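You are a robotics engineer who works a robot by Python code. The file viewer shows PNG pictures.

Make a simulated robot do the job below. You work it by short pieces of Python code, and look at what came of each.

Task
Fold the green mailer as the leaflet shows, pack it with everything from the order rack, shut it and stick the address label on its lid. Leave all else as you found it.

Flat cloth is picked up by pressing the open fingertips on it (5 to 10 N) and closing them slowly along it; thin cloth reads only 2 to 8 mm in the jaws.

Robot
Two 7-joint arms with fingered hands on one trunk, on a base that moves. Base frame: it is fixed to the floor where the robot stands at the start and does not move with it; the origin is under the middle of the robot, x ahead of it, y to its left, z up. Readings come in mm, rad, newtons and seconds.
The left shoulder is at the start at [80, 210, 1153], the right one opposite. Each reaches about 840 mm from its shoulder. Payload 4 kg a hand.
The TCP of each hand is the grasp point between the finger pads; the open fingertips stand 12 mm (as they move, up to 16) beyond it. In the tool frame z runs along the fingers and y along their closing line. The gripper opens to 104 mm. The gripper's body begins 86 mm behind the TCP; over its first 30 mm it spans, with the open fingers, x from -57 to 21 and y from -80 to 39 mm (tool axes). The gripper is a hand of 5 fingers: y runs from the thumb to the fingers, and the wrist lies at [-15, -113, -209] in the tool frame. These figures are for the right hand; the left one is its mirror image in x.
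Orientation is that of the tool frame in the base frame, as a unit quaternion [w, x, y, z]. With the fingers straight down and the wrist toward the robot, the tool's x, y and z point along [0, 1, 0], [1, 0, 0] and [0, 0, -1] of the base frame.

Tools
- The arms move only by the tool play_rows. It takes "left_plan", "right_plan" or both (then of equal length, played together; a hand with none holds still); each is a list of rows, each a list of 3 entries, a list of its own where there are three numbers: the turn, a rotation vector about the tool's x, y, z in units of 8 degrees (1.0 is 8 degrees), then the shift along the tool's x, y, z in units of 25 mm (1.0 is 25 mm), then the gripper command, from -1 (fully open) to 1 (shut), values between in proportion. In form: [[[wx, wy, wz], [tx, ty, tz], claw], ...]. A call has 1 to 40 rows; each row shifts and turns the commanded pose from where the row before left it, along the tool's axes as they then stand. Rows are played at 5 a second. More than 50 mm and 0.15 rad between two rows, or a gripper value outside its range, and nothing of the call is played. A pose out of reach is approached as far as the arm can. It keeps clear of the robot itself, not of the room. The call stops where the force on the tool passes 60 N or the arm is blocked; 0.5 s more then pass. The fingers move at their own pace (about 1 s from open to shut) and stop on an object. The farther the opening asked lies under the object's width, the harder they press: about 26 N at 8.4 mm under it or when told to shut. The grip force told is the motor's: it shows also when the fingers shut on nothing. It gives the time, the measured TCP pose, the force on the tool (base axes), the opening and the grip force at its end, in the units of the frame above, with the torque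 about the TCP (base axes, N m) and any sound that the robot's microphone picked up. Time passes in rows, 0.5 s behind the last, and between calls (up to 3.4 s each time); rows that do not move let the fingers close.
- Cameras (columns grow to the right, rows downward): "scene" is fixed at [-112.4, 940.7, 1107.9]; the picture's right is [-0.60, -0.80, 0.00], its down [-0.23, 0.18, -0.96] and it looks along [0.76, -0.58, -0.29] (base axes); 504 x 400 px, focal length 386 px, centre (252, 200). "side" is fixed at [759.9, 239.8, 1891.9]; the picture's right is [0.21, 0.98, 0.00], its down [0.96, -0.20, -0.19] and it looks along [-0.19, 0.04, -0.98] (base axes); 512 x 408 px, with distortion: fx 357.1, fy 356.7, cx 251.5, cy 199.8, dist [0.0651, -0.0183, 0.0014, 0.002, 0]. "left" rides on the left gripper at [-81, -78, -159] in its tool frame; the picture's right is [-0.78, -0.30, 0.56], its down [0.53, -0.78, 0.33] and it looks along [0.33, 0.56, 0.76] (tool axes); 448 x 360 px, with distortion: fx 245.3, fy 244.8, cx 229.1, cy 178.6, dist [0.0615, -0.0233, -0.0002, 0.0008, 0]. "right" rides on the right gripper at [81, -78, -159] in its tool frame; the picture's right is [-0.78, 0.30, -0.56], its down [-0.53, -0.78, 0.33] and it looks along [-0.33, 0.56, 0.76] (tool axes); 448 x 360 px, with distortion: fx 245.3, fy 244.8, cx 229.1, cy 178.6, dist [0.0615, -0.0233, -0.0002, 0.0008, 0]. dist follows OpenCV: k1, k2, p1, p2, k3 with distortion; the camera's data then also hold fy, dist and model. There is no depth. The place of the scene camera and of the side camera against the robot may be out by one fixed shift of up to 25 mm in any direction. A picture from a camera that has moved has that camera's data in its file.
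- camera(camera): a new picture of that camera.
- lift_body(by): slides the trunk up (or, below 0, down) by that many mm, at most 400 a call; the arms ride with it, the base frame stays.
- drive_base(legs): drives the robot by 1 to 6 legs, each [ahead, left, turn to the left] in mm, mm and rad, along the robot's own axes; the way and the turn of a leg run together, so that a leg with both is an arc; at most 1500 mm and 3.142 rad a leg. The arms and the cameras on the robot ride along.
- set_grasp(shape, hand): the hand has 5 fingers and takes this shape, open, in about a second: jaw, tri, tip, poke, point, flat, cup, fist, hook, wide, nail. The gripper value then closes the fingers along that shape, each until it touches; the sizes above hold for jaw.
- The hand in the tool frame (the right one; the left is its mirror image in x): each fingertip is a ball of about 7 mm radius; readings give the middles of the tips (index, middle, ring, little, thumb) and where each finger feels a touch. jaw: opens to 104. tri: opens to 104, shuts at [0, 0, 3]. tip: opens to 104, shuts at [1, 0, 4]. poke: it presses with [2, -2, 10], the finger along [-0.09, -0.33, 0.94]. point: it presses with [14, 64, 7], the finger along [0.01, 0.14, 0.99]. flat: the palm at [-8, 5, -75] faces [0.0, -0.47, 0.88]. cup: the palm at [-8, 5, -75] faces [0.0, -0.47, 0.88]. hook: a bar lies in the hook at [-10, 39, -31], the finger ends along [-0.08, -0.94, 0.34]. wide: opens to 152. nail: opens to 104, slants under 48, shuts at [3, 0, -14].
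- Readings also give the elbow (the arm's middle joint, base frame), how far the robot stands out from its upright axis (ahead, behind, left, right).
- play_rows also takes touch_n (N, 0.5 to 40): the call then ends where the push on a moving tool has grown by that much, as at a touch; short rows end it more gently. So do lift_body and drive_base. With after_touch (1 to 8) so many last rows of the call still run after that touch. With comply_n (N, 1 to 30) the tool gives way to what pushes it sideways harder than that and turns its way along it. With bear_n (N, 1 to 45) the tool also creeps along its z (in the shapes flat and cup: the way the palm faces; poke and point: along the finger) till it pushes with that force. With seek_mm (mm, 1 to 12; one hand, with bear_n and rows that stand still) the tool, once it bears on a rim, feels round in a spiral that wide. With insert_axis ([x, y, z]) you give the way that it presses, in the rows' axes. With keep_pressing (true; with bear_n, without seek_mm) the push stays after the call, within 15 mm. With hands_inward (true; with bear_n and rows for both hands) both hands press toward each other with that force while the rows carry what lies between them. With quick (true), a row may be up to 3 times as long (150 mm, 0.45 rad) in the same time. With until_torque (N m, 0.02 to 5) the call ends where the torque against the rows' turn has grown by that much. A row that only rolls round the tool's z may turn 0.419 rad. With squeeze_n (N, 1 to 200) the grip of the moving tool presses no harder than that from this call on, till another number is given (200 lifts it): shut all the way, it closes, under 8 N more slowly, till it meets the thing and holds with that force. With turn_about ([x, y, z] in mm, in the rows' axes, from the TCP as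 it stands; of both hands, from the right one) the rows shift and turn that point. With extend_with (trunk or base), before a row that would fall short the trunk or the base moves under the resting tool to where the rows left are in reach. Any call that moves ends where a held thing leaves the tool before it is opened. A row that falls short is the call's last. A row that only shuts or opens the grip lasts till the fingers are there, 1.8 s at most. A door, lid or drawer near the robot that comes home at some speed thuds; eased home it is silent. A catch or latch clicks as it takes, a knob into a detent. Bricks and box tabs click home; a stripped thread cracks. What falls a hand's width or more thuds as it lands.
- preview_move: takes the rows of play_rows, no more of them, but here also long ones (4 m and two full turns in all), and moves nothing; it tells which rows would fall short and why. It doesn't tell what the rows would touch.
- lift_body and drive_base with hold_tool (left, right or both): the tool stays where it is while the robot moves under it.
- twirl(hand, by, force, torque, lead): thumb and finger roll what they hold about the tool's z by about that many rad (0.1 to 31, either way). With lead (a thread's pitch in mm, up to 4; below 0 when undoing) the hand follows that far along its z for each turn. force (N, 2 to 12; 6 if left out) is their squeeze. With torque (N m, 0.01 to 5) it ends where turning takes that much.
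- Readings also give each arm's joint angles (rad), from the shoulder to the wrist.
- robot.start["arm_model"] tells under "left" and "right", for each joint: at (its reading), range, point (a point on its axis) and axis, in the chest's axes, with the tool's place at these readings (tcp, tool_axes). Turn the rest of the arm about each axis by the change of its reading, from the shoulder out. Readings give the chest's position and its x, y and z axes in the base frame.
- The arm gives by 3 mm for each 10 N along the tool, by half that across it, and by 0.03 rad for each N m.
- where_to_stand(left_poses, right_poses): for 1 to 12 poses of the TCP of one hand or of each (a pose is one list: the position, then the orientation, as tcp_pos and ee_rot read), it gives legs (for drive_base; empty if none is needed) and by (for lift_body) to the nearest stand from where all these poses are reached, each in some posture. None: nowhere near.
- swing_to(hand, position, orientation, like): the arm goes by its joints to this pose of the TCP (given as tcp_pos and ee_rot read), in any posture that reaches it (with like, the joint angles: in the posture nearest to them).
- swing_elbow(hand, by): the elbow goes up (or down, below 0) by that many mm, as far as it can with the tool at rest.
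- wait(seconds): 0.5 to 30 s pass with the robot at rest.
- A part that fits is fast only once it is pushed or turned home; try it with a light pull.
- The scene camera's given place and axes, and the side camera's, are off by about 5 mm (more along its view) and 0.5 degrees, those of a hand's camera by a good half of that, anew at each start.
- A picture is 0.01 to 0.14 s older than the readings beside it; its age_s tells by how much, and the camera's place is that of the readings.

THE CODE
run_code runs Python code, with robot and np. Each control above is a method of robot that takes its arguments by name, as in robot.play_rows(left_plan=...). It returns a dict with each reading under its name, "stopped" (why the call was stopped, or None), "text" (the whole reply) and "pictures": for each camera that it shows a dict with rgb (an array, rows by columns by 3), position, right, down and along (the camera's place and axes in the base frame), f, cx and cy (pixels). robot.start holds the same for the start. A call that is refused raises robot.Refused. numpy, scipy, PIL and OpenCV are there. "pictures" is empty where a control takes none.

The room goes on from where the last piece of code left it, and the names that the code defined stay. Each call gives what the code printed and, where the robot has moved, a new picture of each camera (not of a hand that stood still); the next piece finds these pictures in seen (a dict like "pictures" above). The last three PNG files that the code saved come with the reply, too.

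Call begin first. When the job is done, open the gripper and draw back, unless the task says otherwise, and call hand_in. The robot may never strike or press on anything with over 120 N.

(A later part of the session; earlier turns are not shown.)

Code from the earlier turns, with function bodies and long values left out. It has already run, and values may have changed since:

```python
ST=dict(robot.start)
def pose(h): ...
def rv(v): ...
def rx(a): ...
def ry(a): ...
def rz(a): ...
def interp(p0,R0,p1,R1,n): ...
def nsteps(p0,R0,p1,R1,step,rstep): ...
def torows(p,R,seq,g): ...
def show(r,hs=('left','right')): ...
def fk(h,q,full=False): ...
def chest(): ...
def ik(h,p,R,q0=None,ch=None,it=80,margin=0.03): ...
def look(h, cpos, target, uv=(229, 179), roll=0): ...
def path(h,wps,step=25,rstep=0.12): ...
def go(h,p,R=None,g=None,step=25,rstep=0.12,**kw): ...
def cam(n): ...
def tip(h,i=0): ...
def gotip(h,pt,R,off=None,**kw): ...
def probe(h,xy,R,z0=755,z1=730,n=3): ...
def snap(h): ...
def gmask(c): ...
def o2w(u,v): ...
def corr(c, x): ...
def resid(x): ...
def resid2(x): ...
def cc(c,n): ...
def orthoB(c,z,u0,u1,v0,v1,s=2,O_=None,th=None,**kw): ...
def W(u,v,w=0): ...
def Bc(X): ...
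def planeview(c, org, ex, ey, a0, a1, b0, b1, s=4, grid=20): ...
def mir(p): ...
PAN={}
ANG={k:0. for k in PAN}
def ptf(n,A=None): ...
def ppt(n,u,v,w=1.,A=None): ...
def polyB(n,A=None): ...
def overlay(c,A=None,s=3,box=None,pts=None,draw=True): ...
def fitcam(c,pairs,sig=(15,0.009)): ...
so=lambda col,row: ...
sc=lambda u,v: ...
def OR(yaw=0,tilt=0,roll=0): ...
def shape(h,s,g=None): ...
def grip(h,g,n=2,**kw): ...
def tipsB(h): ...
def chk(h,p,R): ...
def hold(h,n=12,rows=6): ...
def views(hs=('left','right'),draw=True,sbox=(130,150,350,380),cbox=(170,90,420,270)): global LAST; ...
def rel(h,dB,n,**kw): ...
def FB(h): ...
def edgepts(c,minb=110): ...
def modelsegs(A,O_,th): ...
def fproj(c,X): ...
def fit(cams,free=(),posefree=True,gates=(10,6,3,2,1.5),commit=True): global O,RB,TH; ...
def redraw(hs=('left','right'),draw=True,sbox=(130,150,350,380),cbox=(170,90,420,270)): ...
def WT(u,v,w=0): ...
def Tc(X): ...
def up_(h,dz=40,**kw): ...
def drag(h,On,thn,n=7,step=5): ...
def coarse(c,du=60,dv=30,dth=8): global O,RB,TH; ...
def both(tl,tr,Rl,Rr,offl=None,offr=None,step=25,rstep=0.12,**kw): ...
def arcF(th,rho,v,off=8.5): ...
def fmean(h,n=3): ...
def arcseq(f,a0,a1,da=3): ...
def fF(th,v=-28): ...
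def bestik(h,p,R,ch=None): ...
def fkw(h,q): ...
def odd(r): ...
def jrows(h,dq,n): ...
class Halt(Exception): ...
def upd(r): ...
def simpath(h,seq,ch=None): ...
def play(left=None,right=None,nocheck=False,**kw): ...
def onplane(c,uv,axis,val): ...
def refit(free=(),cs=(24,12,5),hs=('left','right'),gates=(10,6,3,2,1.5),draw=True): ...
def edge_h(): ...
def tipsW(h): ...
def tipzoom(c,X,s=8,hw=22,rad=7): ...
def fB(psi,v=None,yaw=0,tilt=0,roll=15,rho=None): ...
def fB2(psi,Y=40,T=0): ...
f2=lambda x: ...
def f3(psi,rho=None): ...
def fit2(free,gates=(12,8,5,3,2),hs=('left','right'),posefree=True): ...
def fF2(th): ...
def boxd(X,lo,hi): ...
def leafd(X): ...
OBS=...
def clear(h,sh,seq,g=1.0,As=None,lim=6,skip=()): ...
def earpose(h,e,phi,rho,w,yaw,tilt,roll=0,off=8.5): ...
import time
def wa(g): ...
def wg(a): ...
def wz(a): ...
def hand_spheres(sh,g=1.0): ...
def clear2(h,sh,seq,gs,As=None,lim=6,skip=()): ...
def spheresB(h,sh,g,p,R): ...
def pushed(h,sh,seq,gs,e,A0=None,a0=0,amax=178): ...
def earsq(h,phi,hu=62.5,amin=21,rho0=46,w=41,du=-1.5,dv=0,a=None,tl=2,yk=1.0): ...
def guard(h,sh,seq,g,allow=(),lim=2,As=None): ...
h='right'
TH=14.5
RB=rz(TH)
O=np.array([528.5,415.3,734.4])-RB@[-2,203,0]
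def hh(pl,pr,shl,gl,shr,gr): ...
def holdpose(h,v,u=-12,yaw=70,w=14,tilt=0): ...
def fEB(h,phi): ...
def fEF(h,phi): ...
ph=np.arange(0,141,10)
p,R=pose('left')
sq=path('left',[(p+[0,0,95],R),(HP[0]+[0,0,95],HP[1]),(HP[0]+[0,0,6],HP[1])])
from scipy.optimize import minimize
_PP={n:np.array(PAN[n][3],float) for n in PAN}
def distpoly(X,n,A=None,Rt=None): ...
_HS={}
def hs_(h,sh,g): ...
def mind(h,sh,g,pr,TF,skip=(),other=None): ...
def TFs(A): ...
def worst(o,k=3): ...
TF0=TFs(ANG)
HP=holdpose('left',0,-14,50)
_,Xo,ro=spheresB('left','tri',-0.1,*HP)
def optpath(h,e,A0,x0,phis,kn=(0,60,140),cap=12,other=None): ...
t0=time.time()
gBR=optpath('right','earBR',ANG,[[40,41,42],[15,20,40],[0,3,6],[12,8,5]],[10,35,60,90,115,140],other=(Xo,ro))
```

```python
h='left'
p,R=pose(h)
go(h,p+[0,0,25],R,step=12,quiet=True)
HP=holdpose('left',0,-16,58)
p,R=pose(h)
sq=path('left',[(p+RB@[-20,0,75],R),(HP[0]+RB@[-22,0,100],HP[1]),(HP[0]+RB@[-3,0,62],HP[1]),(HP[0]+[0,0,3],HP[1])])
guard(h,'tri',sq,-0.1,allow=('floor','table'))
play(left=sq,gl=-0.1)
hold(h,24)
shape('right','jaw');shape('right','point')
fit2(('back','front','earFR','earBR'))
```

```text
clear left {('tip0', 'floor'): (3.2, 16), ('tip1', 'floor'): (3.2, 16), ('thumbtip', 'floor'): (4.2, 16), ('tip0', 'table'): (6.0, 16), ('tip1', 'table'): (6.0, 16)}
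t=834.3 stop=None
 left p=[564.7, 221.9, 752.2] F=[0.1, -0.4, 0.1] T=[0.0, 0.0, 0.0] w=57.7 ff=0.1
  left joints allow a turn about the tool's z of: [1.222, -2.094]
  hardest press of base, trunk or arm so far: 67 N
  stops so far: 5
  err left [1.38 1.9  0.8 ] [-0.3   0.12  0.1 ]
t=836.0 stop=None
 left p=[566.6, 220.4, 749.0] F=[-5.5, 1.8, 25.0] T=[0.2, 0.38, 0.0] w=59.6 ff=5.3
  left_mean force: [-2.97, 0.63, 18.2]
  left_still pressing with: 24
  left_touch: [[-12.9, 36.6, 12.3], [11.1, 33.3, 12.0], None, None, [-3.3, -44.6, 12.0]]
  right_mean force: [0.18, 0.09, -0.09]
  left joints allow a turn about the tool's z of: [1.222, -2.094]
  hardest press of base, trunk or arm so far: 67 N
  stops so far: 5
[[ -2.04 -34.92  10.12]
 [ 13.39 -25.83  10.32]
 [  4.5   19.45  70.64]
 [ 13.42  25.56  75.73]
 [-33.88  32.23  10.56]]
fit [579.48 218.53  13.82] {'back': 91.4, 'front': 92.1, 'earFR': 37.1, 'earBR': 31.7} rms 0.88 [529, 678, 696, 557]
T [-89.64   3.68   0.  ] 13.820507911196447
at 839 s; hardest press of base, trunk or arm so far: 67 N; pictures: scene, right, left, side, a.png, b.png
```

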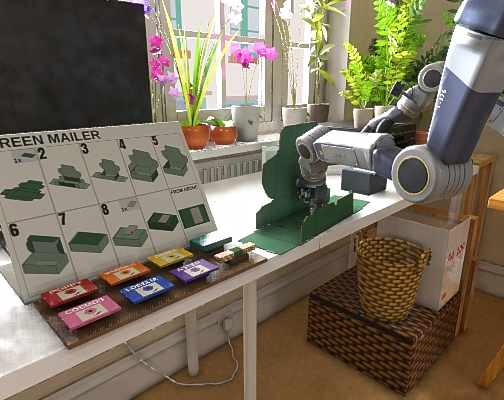

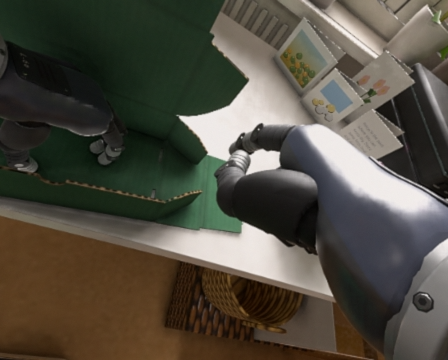

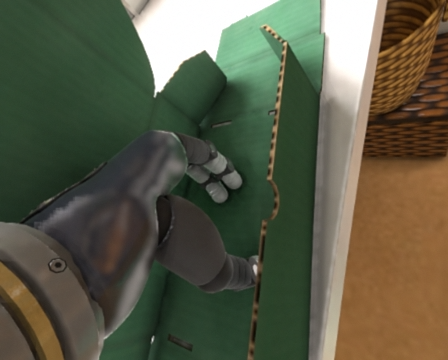

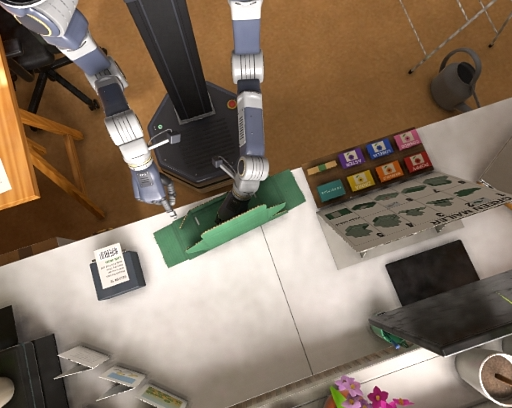

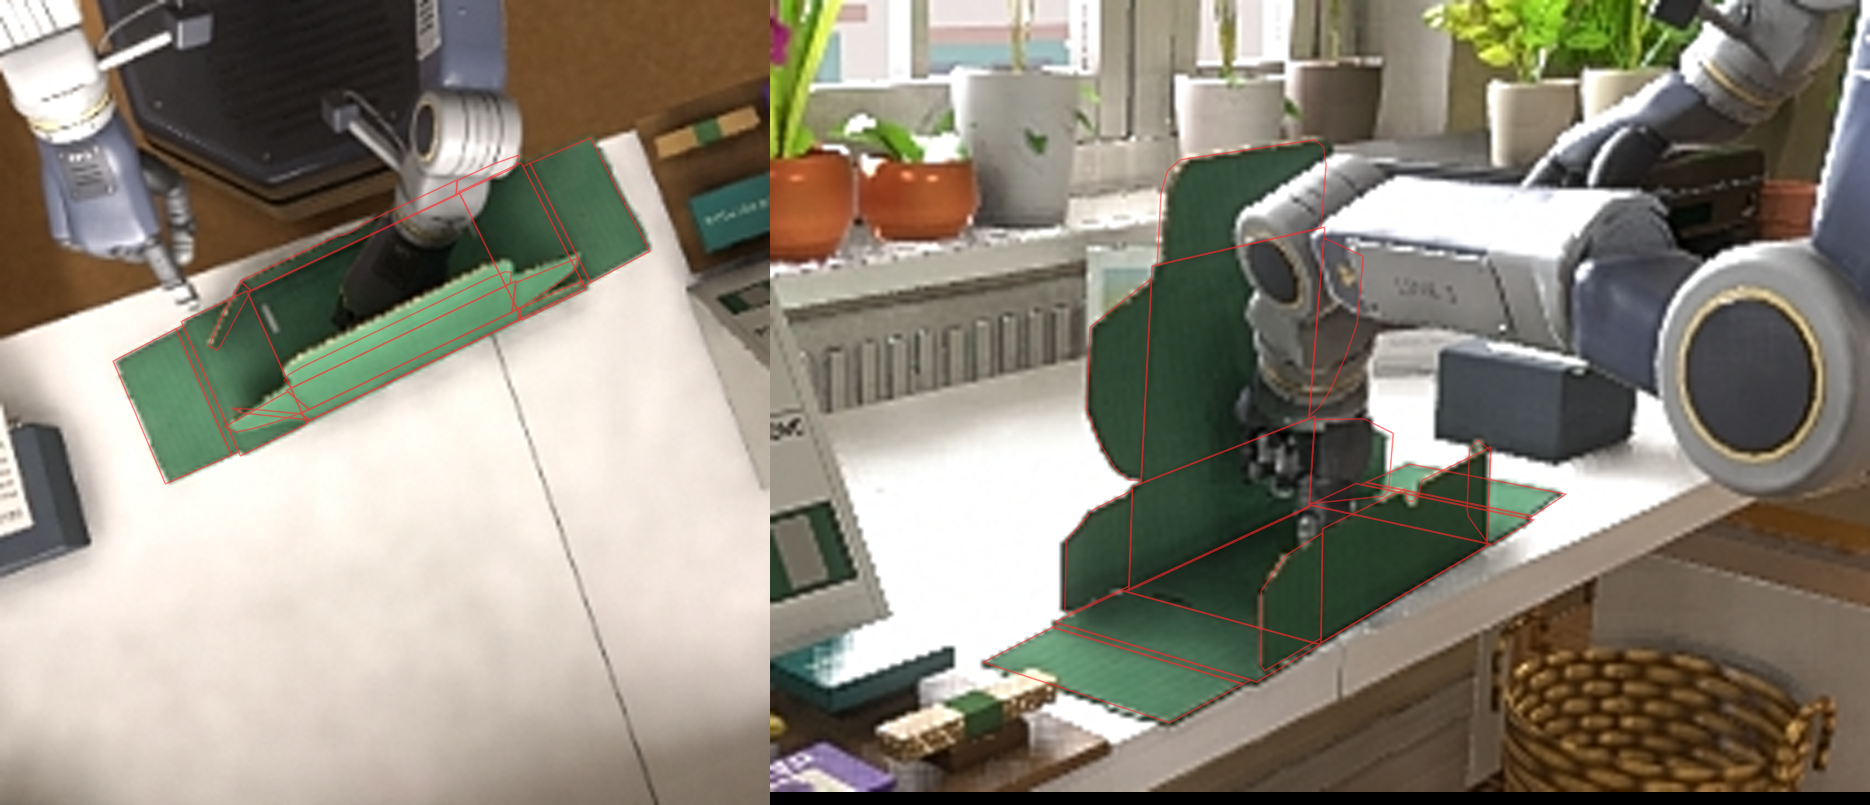

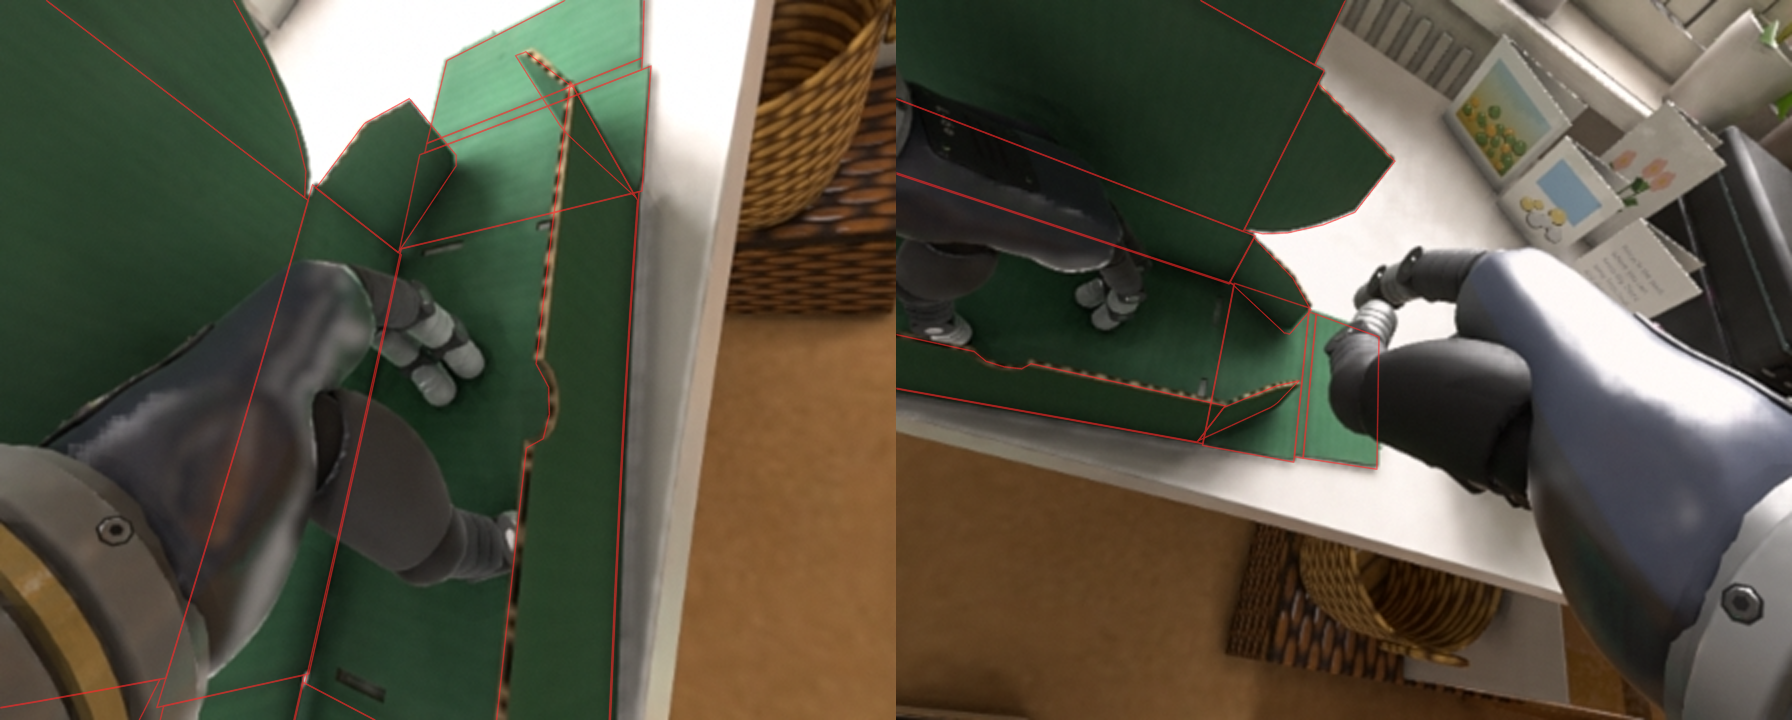

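```python
O=O+RB@[0,2,0]
h='right'
p0,R0=gBR(5)
sq=path(h,[(p0+RB@[-10,-45,50],R0),(p0+RB@[3,-30,0],R0),(p0+RB@[3,0,0],R0)])
guard(h,'point',sq,1)
play(right=sq,quiet=True);print(tipsB(h)[0],FB(h),ST.get('right_touch'))
for a0,a1 in((5,75),(75,140)):
    play(right=arcseq(gBR,a0,a1,5),quiet=True);print(a1,tipsB(h)[0],FB(h),ST.get('right_touch'))
ANG['earBR']=138
fit2(('back','front','earFR','earBR'))
```

```text
clear right {}
[  73.95 -149.75   41.65] [-0.07  0.53  0.3 ] None
75 [  22.41 -125.3    42.89] [ 0.76 -1.11  0.3 ] [[19.1, 65.6, 4.9], None, None, None, None]
140 [ 28.35 -72.48  43.92] [-0.77 -1.05  0.6 ] [[16.1, 69.3, -0.7], None, None, None, None]
fit [578.92 219.37  14.49] {'back': 88.3, 'front': 93.3, 'earFR': 35.0, 'earBR': 135.3} rms 0.87 [625, 578, 796, 488]
T [-90.09   4.59   0.  ] 14.489250114490165
at 848 s; hardest press of base, trunk or arm so far: 67 N; pictures: scene, right, side, a.png, b.png
```

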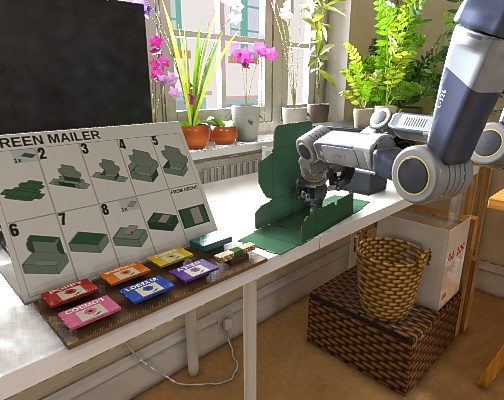

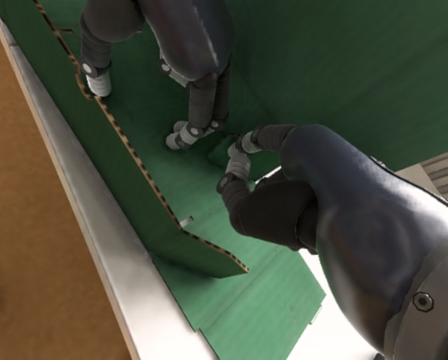

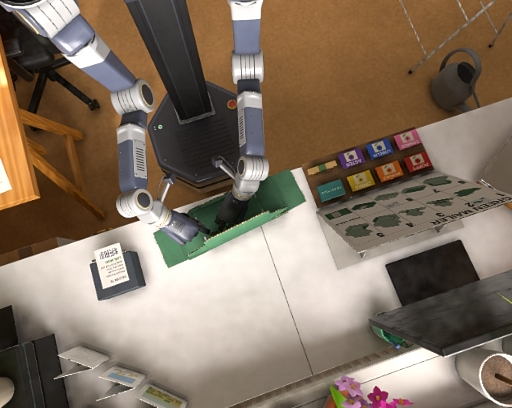

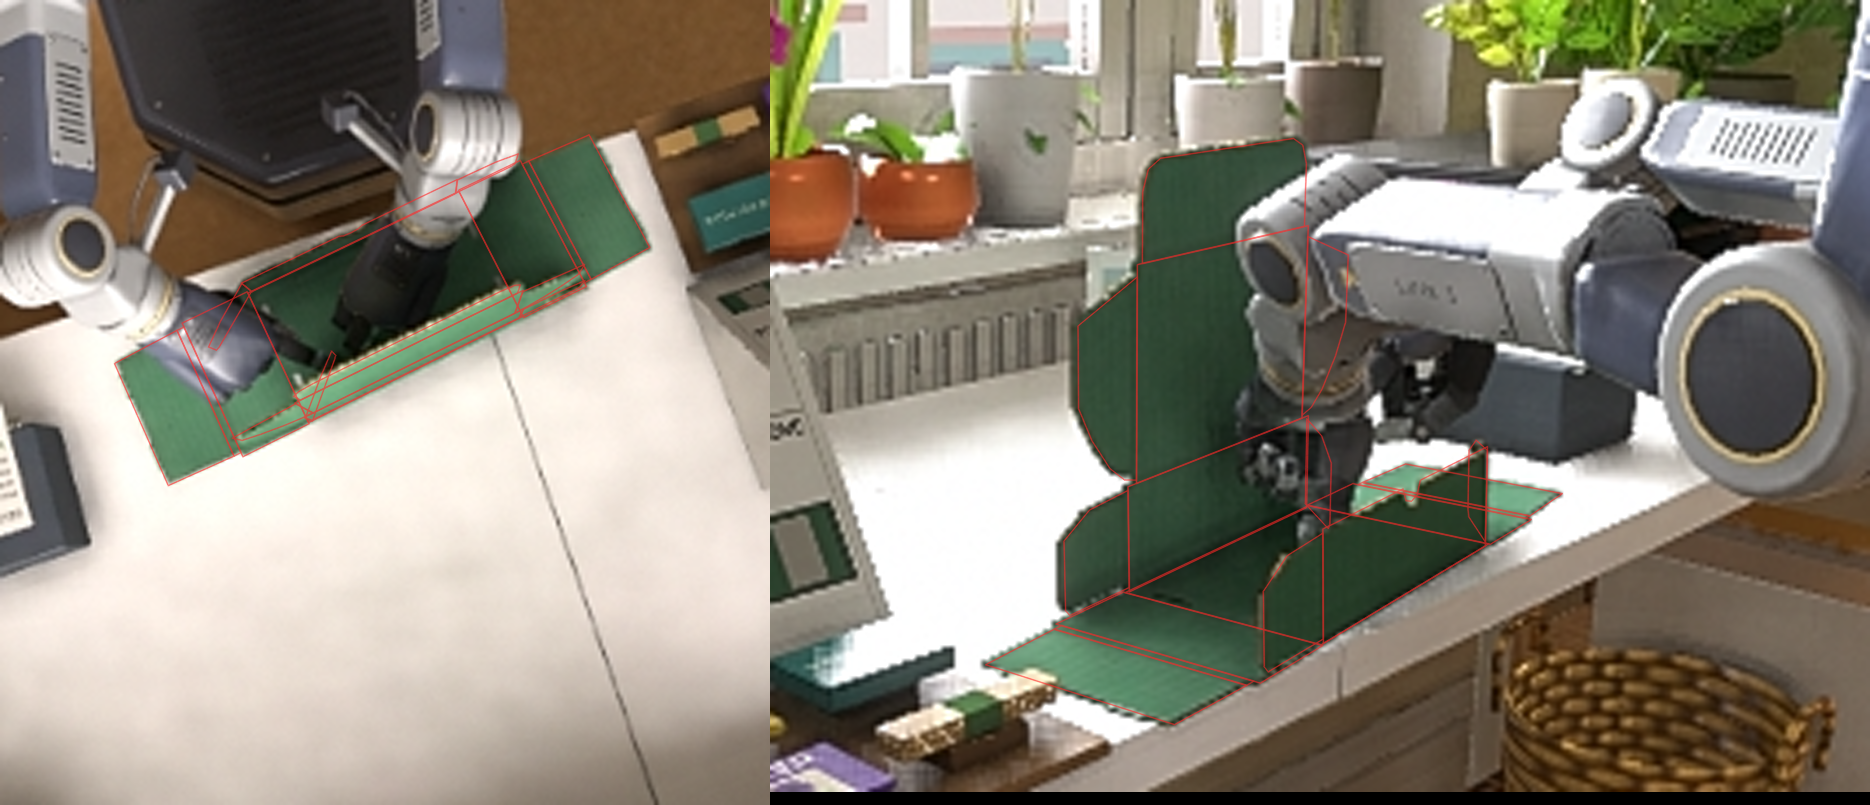

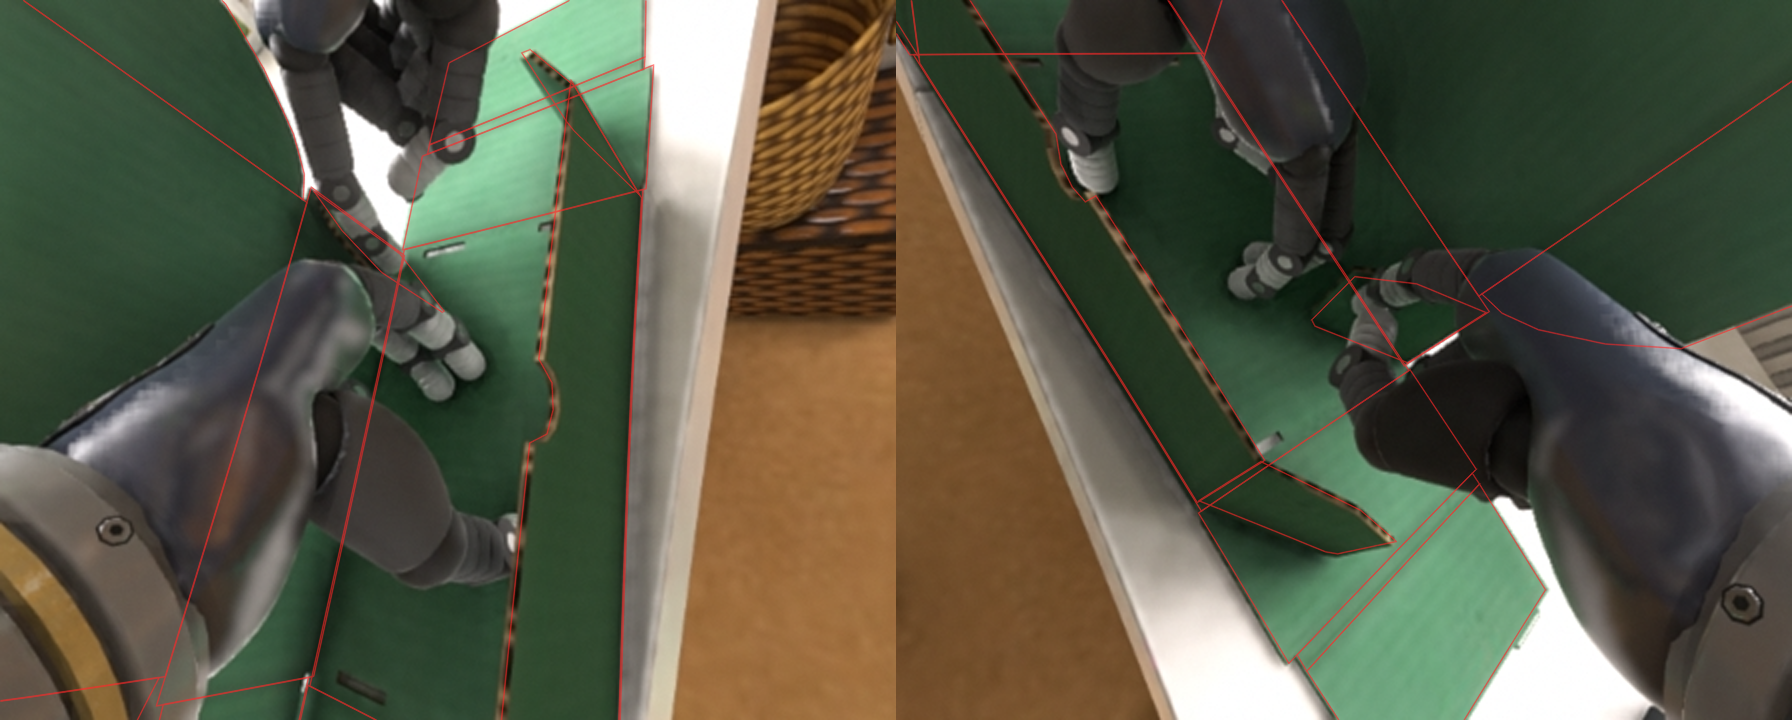

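```python
h='right'
play(right=arcseq(gBR,140,148,4)+[gBR(148)]*2,quiet=True);print(tipsB(h)[0],FB(h),ST.get('right_touch'))
play(right=arcseq(gBR,148,70,8),quiet=True);print(tipsB(h)[0],FB(h),ST.get('right_touch'))
ANG['earBR']=95;ANG['back']=91
fit2(('back','front','earFR','earBR'))
```

```text
[ 30.54 -69.54  42.27] [-1.91 -2.19  1.8 ] [[13.5, 68.4, 2.2], None, None, None, None]
[  24.16 -125.48   41.84] [0.32 0.43 0.1 ] None
fit [579.31 218.56  14.14] {'back': 81.2, 'front': 93.1, 'earFR': 39.2, 'earBR': 95.8} rms 0.98 [431, 608, 829, 706]
T [-89.8    3.74   0.  ] 14.137563573282398
at 852 s; hardest press of base, trunk or arm so far: 67 N; pictures: scene, right, side, a.png, b.png
```

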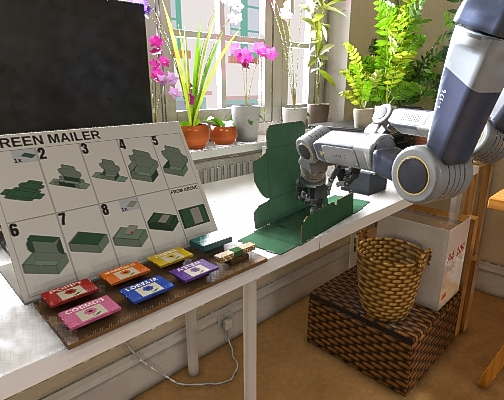

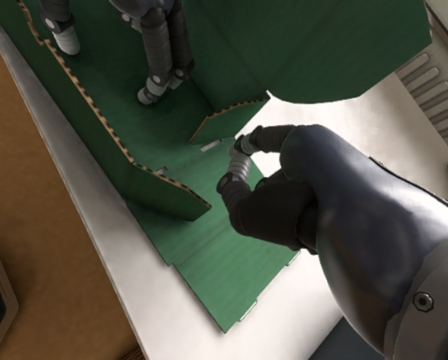

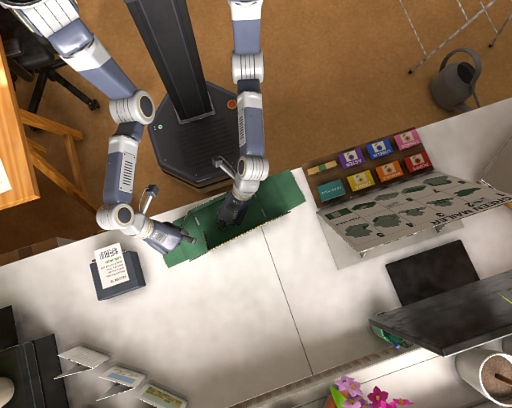

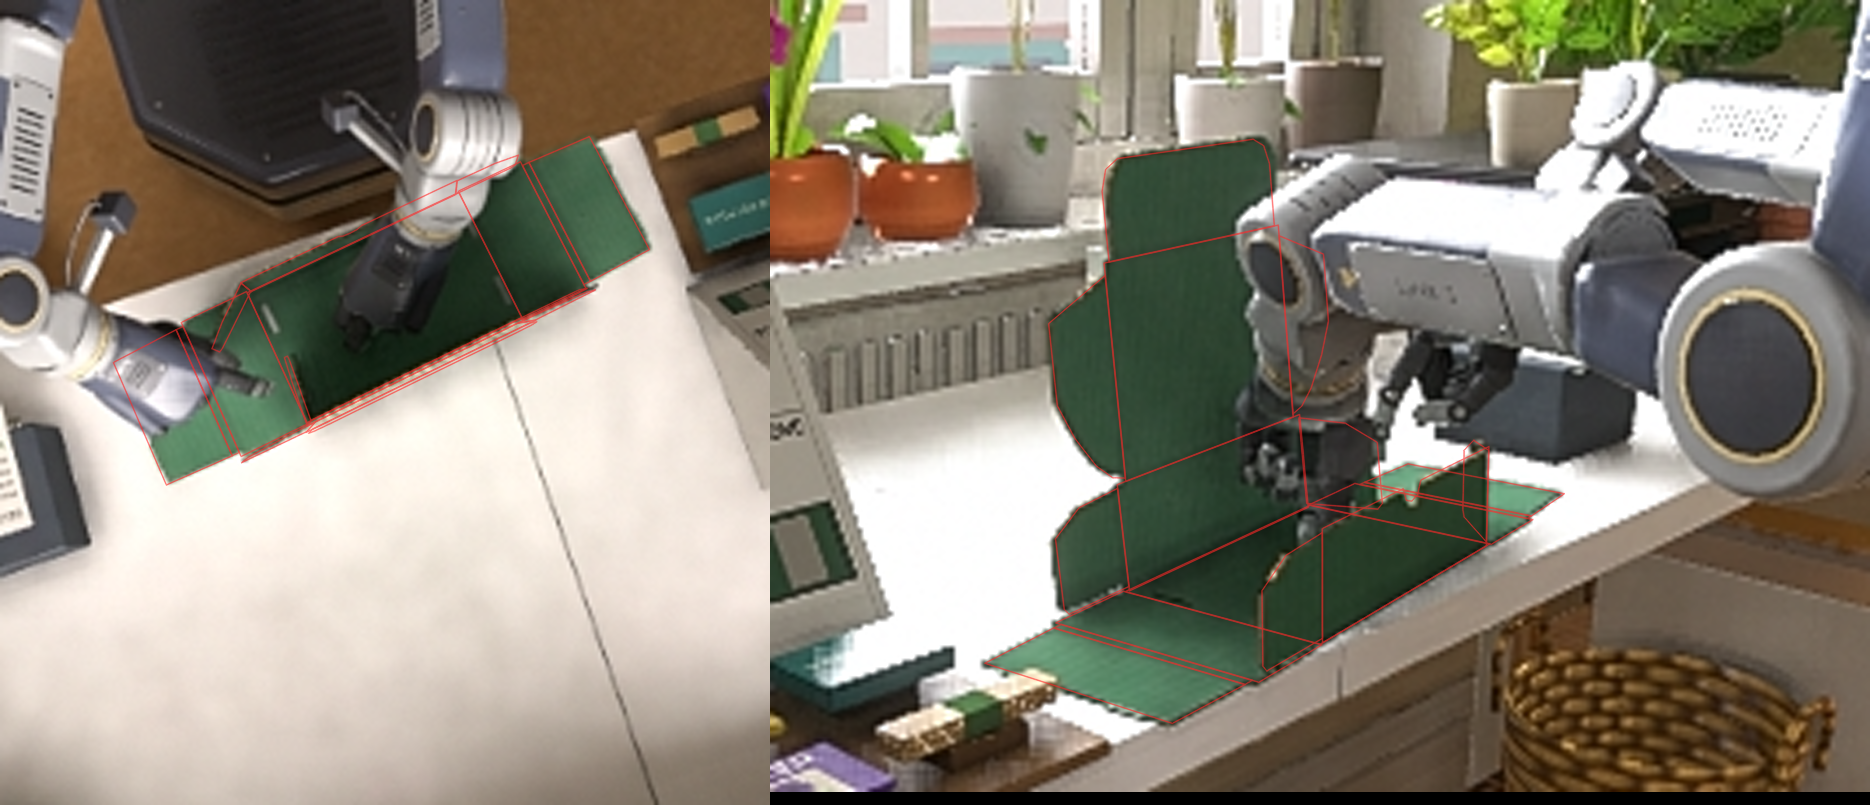

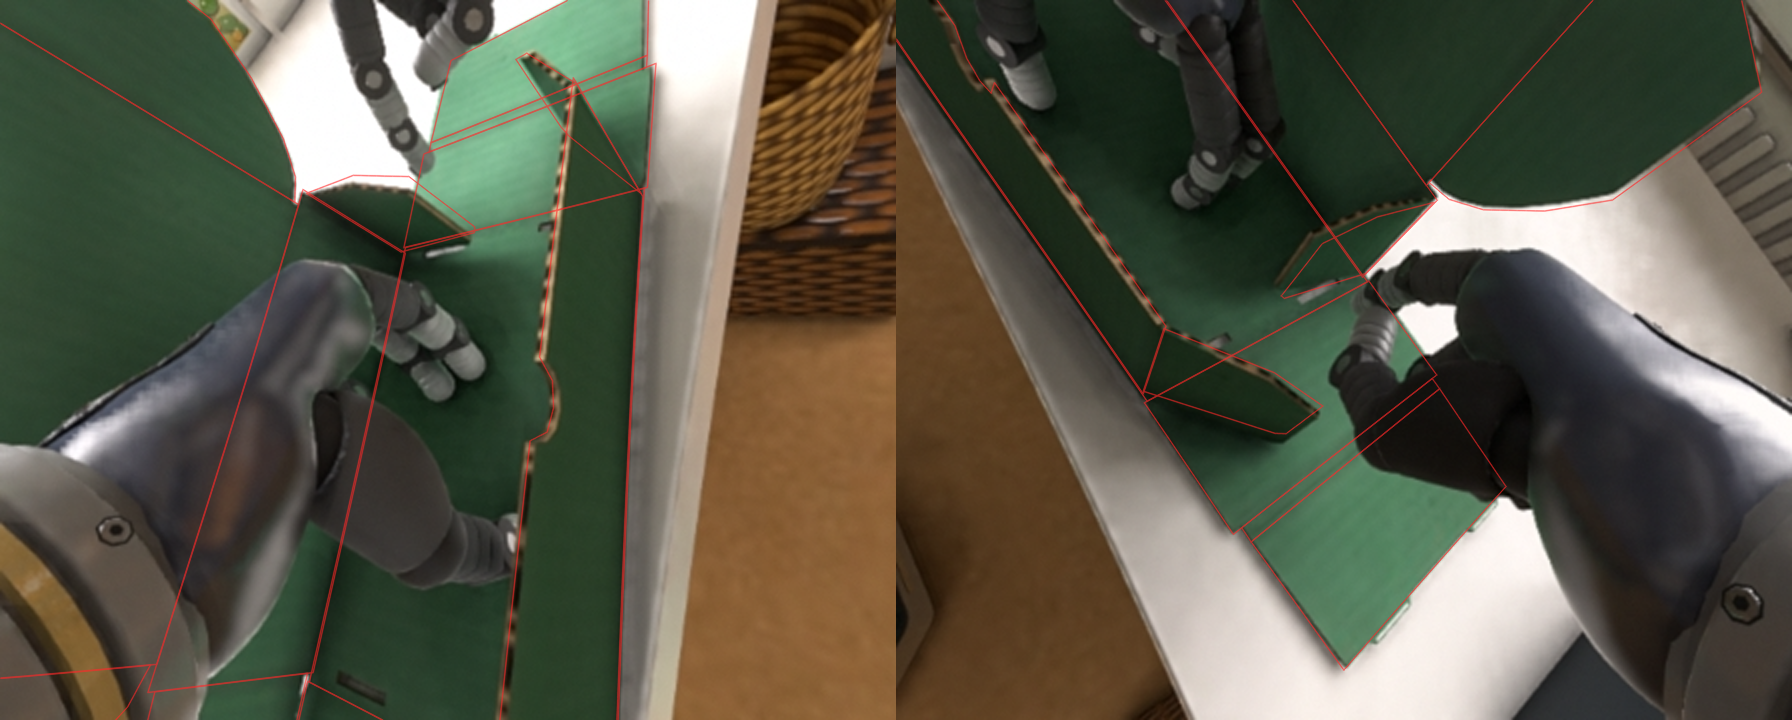

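```python
h='right'
ANG['earBR']=102;ANG['earFR']=35
def gF(h,p): return earpose(h,'earF'+h[0].upper(),p,np.interp(p,[0,80,145],[44,38,50]),np.interp(p,[0,80,145],[42,45,38]),np.interp(p,[0,60,140],[30,45,80]),8,np.interp(p,[60,140],[0,3]))
p,R=pose(h);p0,R0=gF(h,18)
sq=path(h,[(p+RB@[0,-30,35],R),(p0+RB@[0,-15,40],R0),(p0,R0)])
guard(h,'point',sq,1)
ph=np.arange(20,146,12);s2=[gF(h,a) for a in ph];print(pushed(h,'point',s2,[1]*len(s2),'earFR'),clear2(h,'point',s2,[1]*len(s2),[{**ANG,'earFR':a} for a in ph],lim=8))
play(right=sq,quiet=True);print(tipsB(h)[0],FB(h),ST.get('right_touch'))
f_=lambda a:gF(h,a)
for a0,a1 in((18,90),(90,120),(120,141)):
    play(right=arcseq(f_,a0,a1,5),quiet=True);print(a1,tipsB(h)[0],FB(h),ST.get('right_touch'))
ANG['earFR']=140
fit2(('back','front','earFR','earBR'))
```

```text
clear right {}
[13, 26, 38, 51, 64, 78, 92, 105, 118, 131, 144] {('f0', 'earFR'): (-1.9, 10), ('tip0', 'earFR'): (-3.0, 10)}
[ -63.12 -145.8    43.75] [-0.07  1.36  0.3 ] None
90 [ -26.75 -107.81   44.65] [-0.39 -0.31  0.6 ] [[19.6, 69.6, 5.3], None, None, None, None]
120 [-24.67 -86.82  42.48] [ 0.22  0.05 -0.1 ] [[18.3, 67.9, 4.9], None, None, None, None]
141 [-28.88 -69.11  39.24] [ 1.16 -1.53  0.2 ] [[18.2, 68.3, 4.9], None, None, None, None]
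fit [579.3  219.34  14.26] {'back': 81.8, 'front': 88.1, 'earFR': 137.8, 'earBR': 103.6} rms 0.76 [409, 621, 742, 235]
T [-89.72   4.51   0.  ] 14.258796873786627
at 862 s; hardest press of base, trunk or arm so far: 67 N; pictures: scene, right, side, a.png, b.png
```

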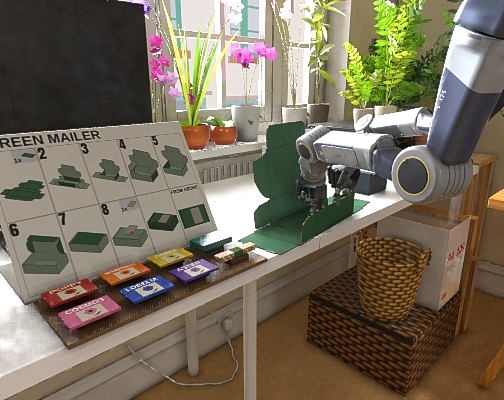

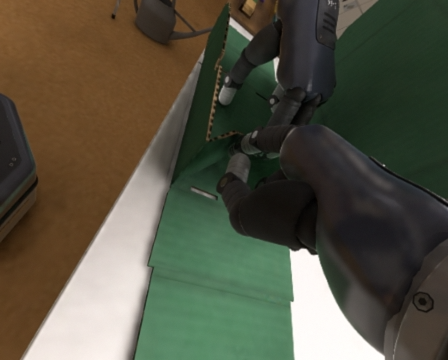

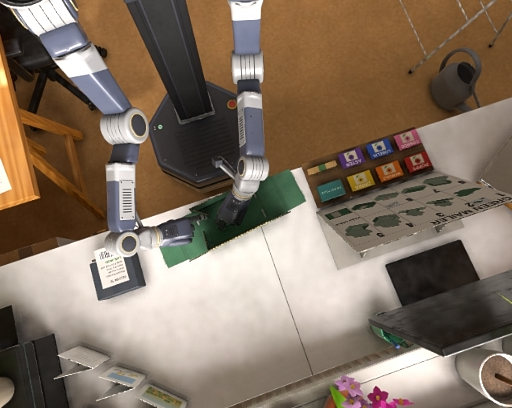

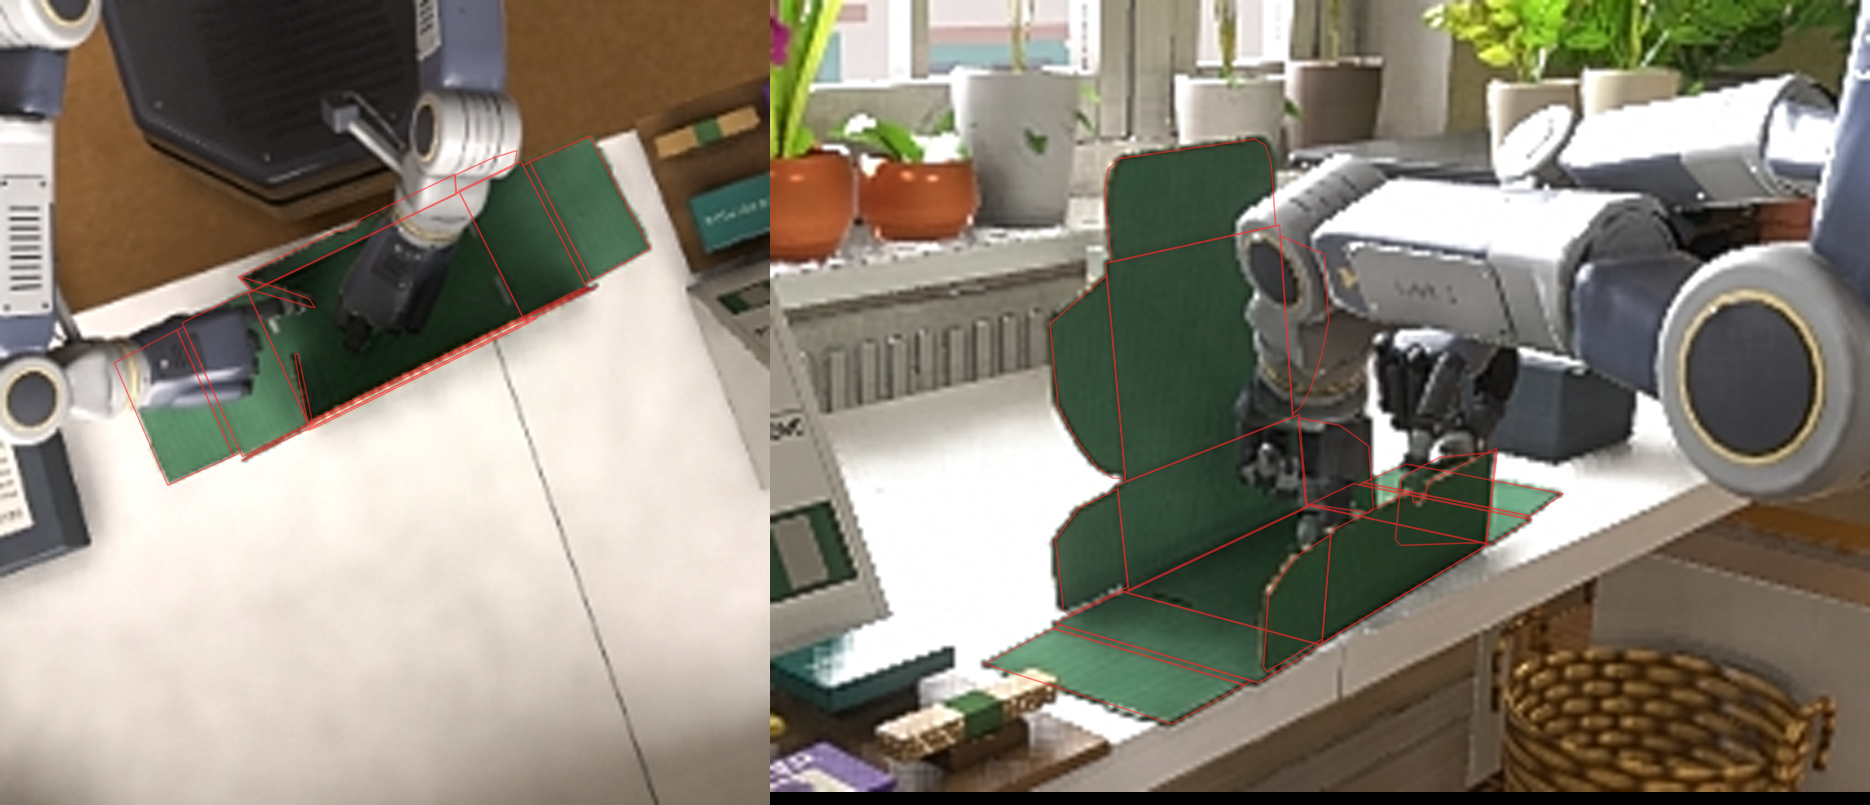

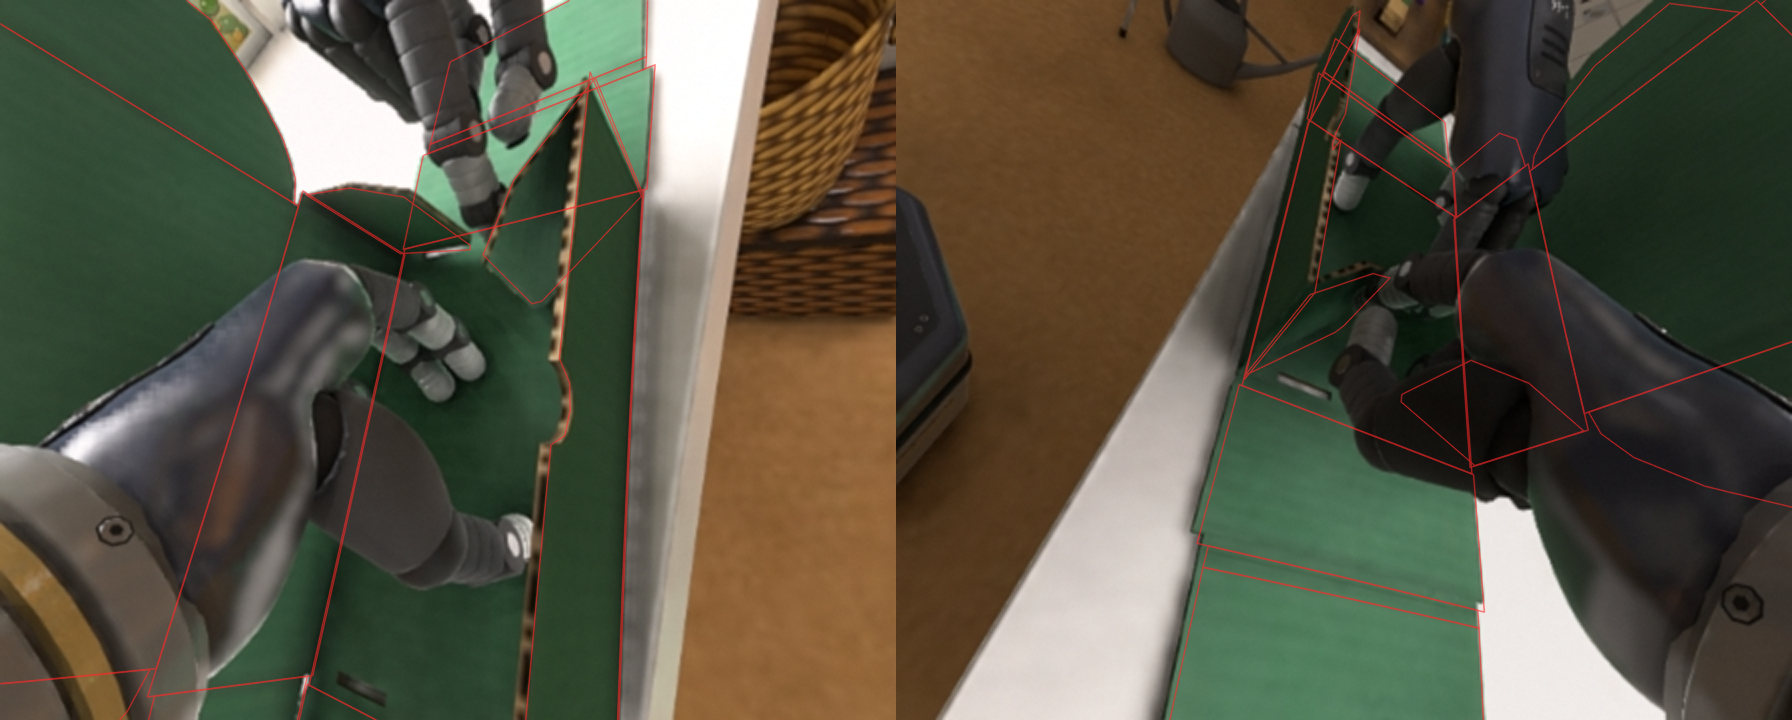

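```python
h='right'
def gFb(h,p): return earpose(h,'earF'+h[0].upper(),p,np.interp(p,[80,141],[52,49.5]),np.interp(p,[80,141],[37,38.4]),np.interp(p,[0,60,140],[30,60,80]),8,np.interp(p,[60,140],[0,3]))
play(right=[gFb(h,143)]*2+arcseq(lambda a:gFb(h,a),143,70,8),quiet=True);print(tipsB(h)[0],FB(h),ST.get('right_touch'))
p,R=pose(h)
go(h,p+RB@[-10,-10,70],OR(45,8),quiet=True)
ANG['earFR']=96
fit2(('back','front','earFR','earBR'))
```

```text
[ -21.34 -128.27   40.18] [-0.39  0.1  -0.3 ] None
fit [579.21 220.73  14.14] {'back': 82.7, 'front': 86.0, 'earFR': 97.2, 'earBR': 99.4} rms 0.96 [464, 676, 766, 656]
T [-89.64   5.9    0.  ] 14.144934154026236
at 865 s; hardest press of base, trunk or arm so far: 67 N; pictures: scene, right, side, a.png, b.png
```

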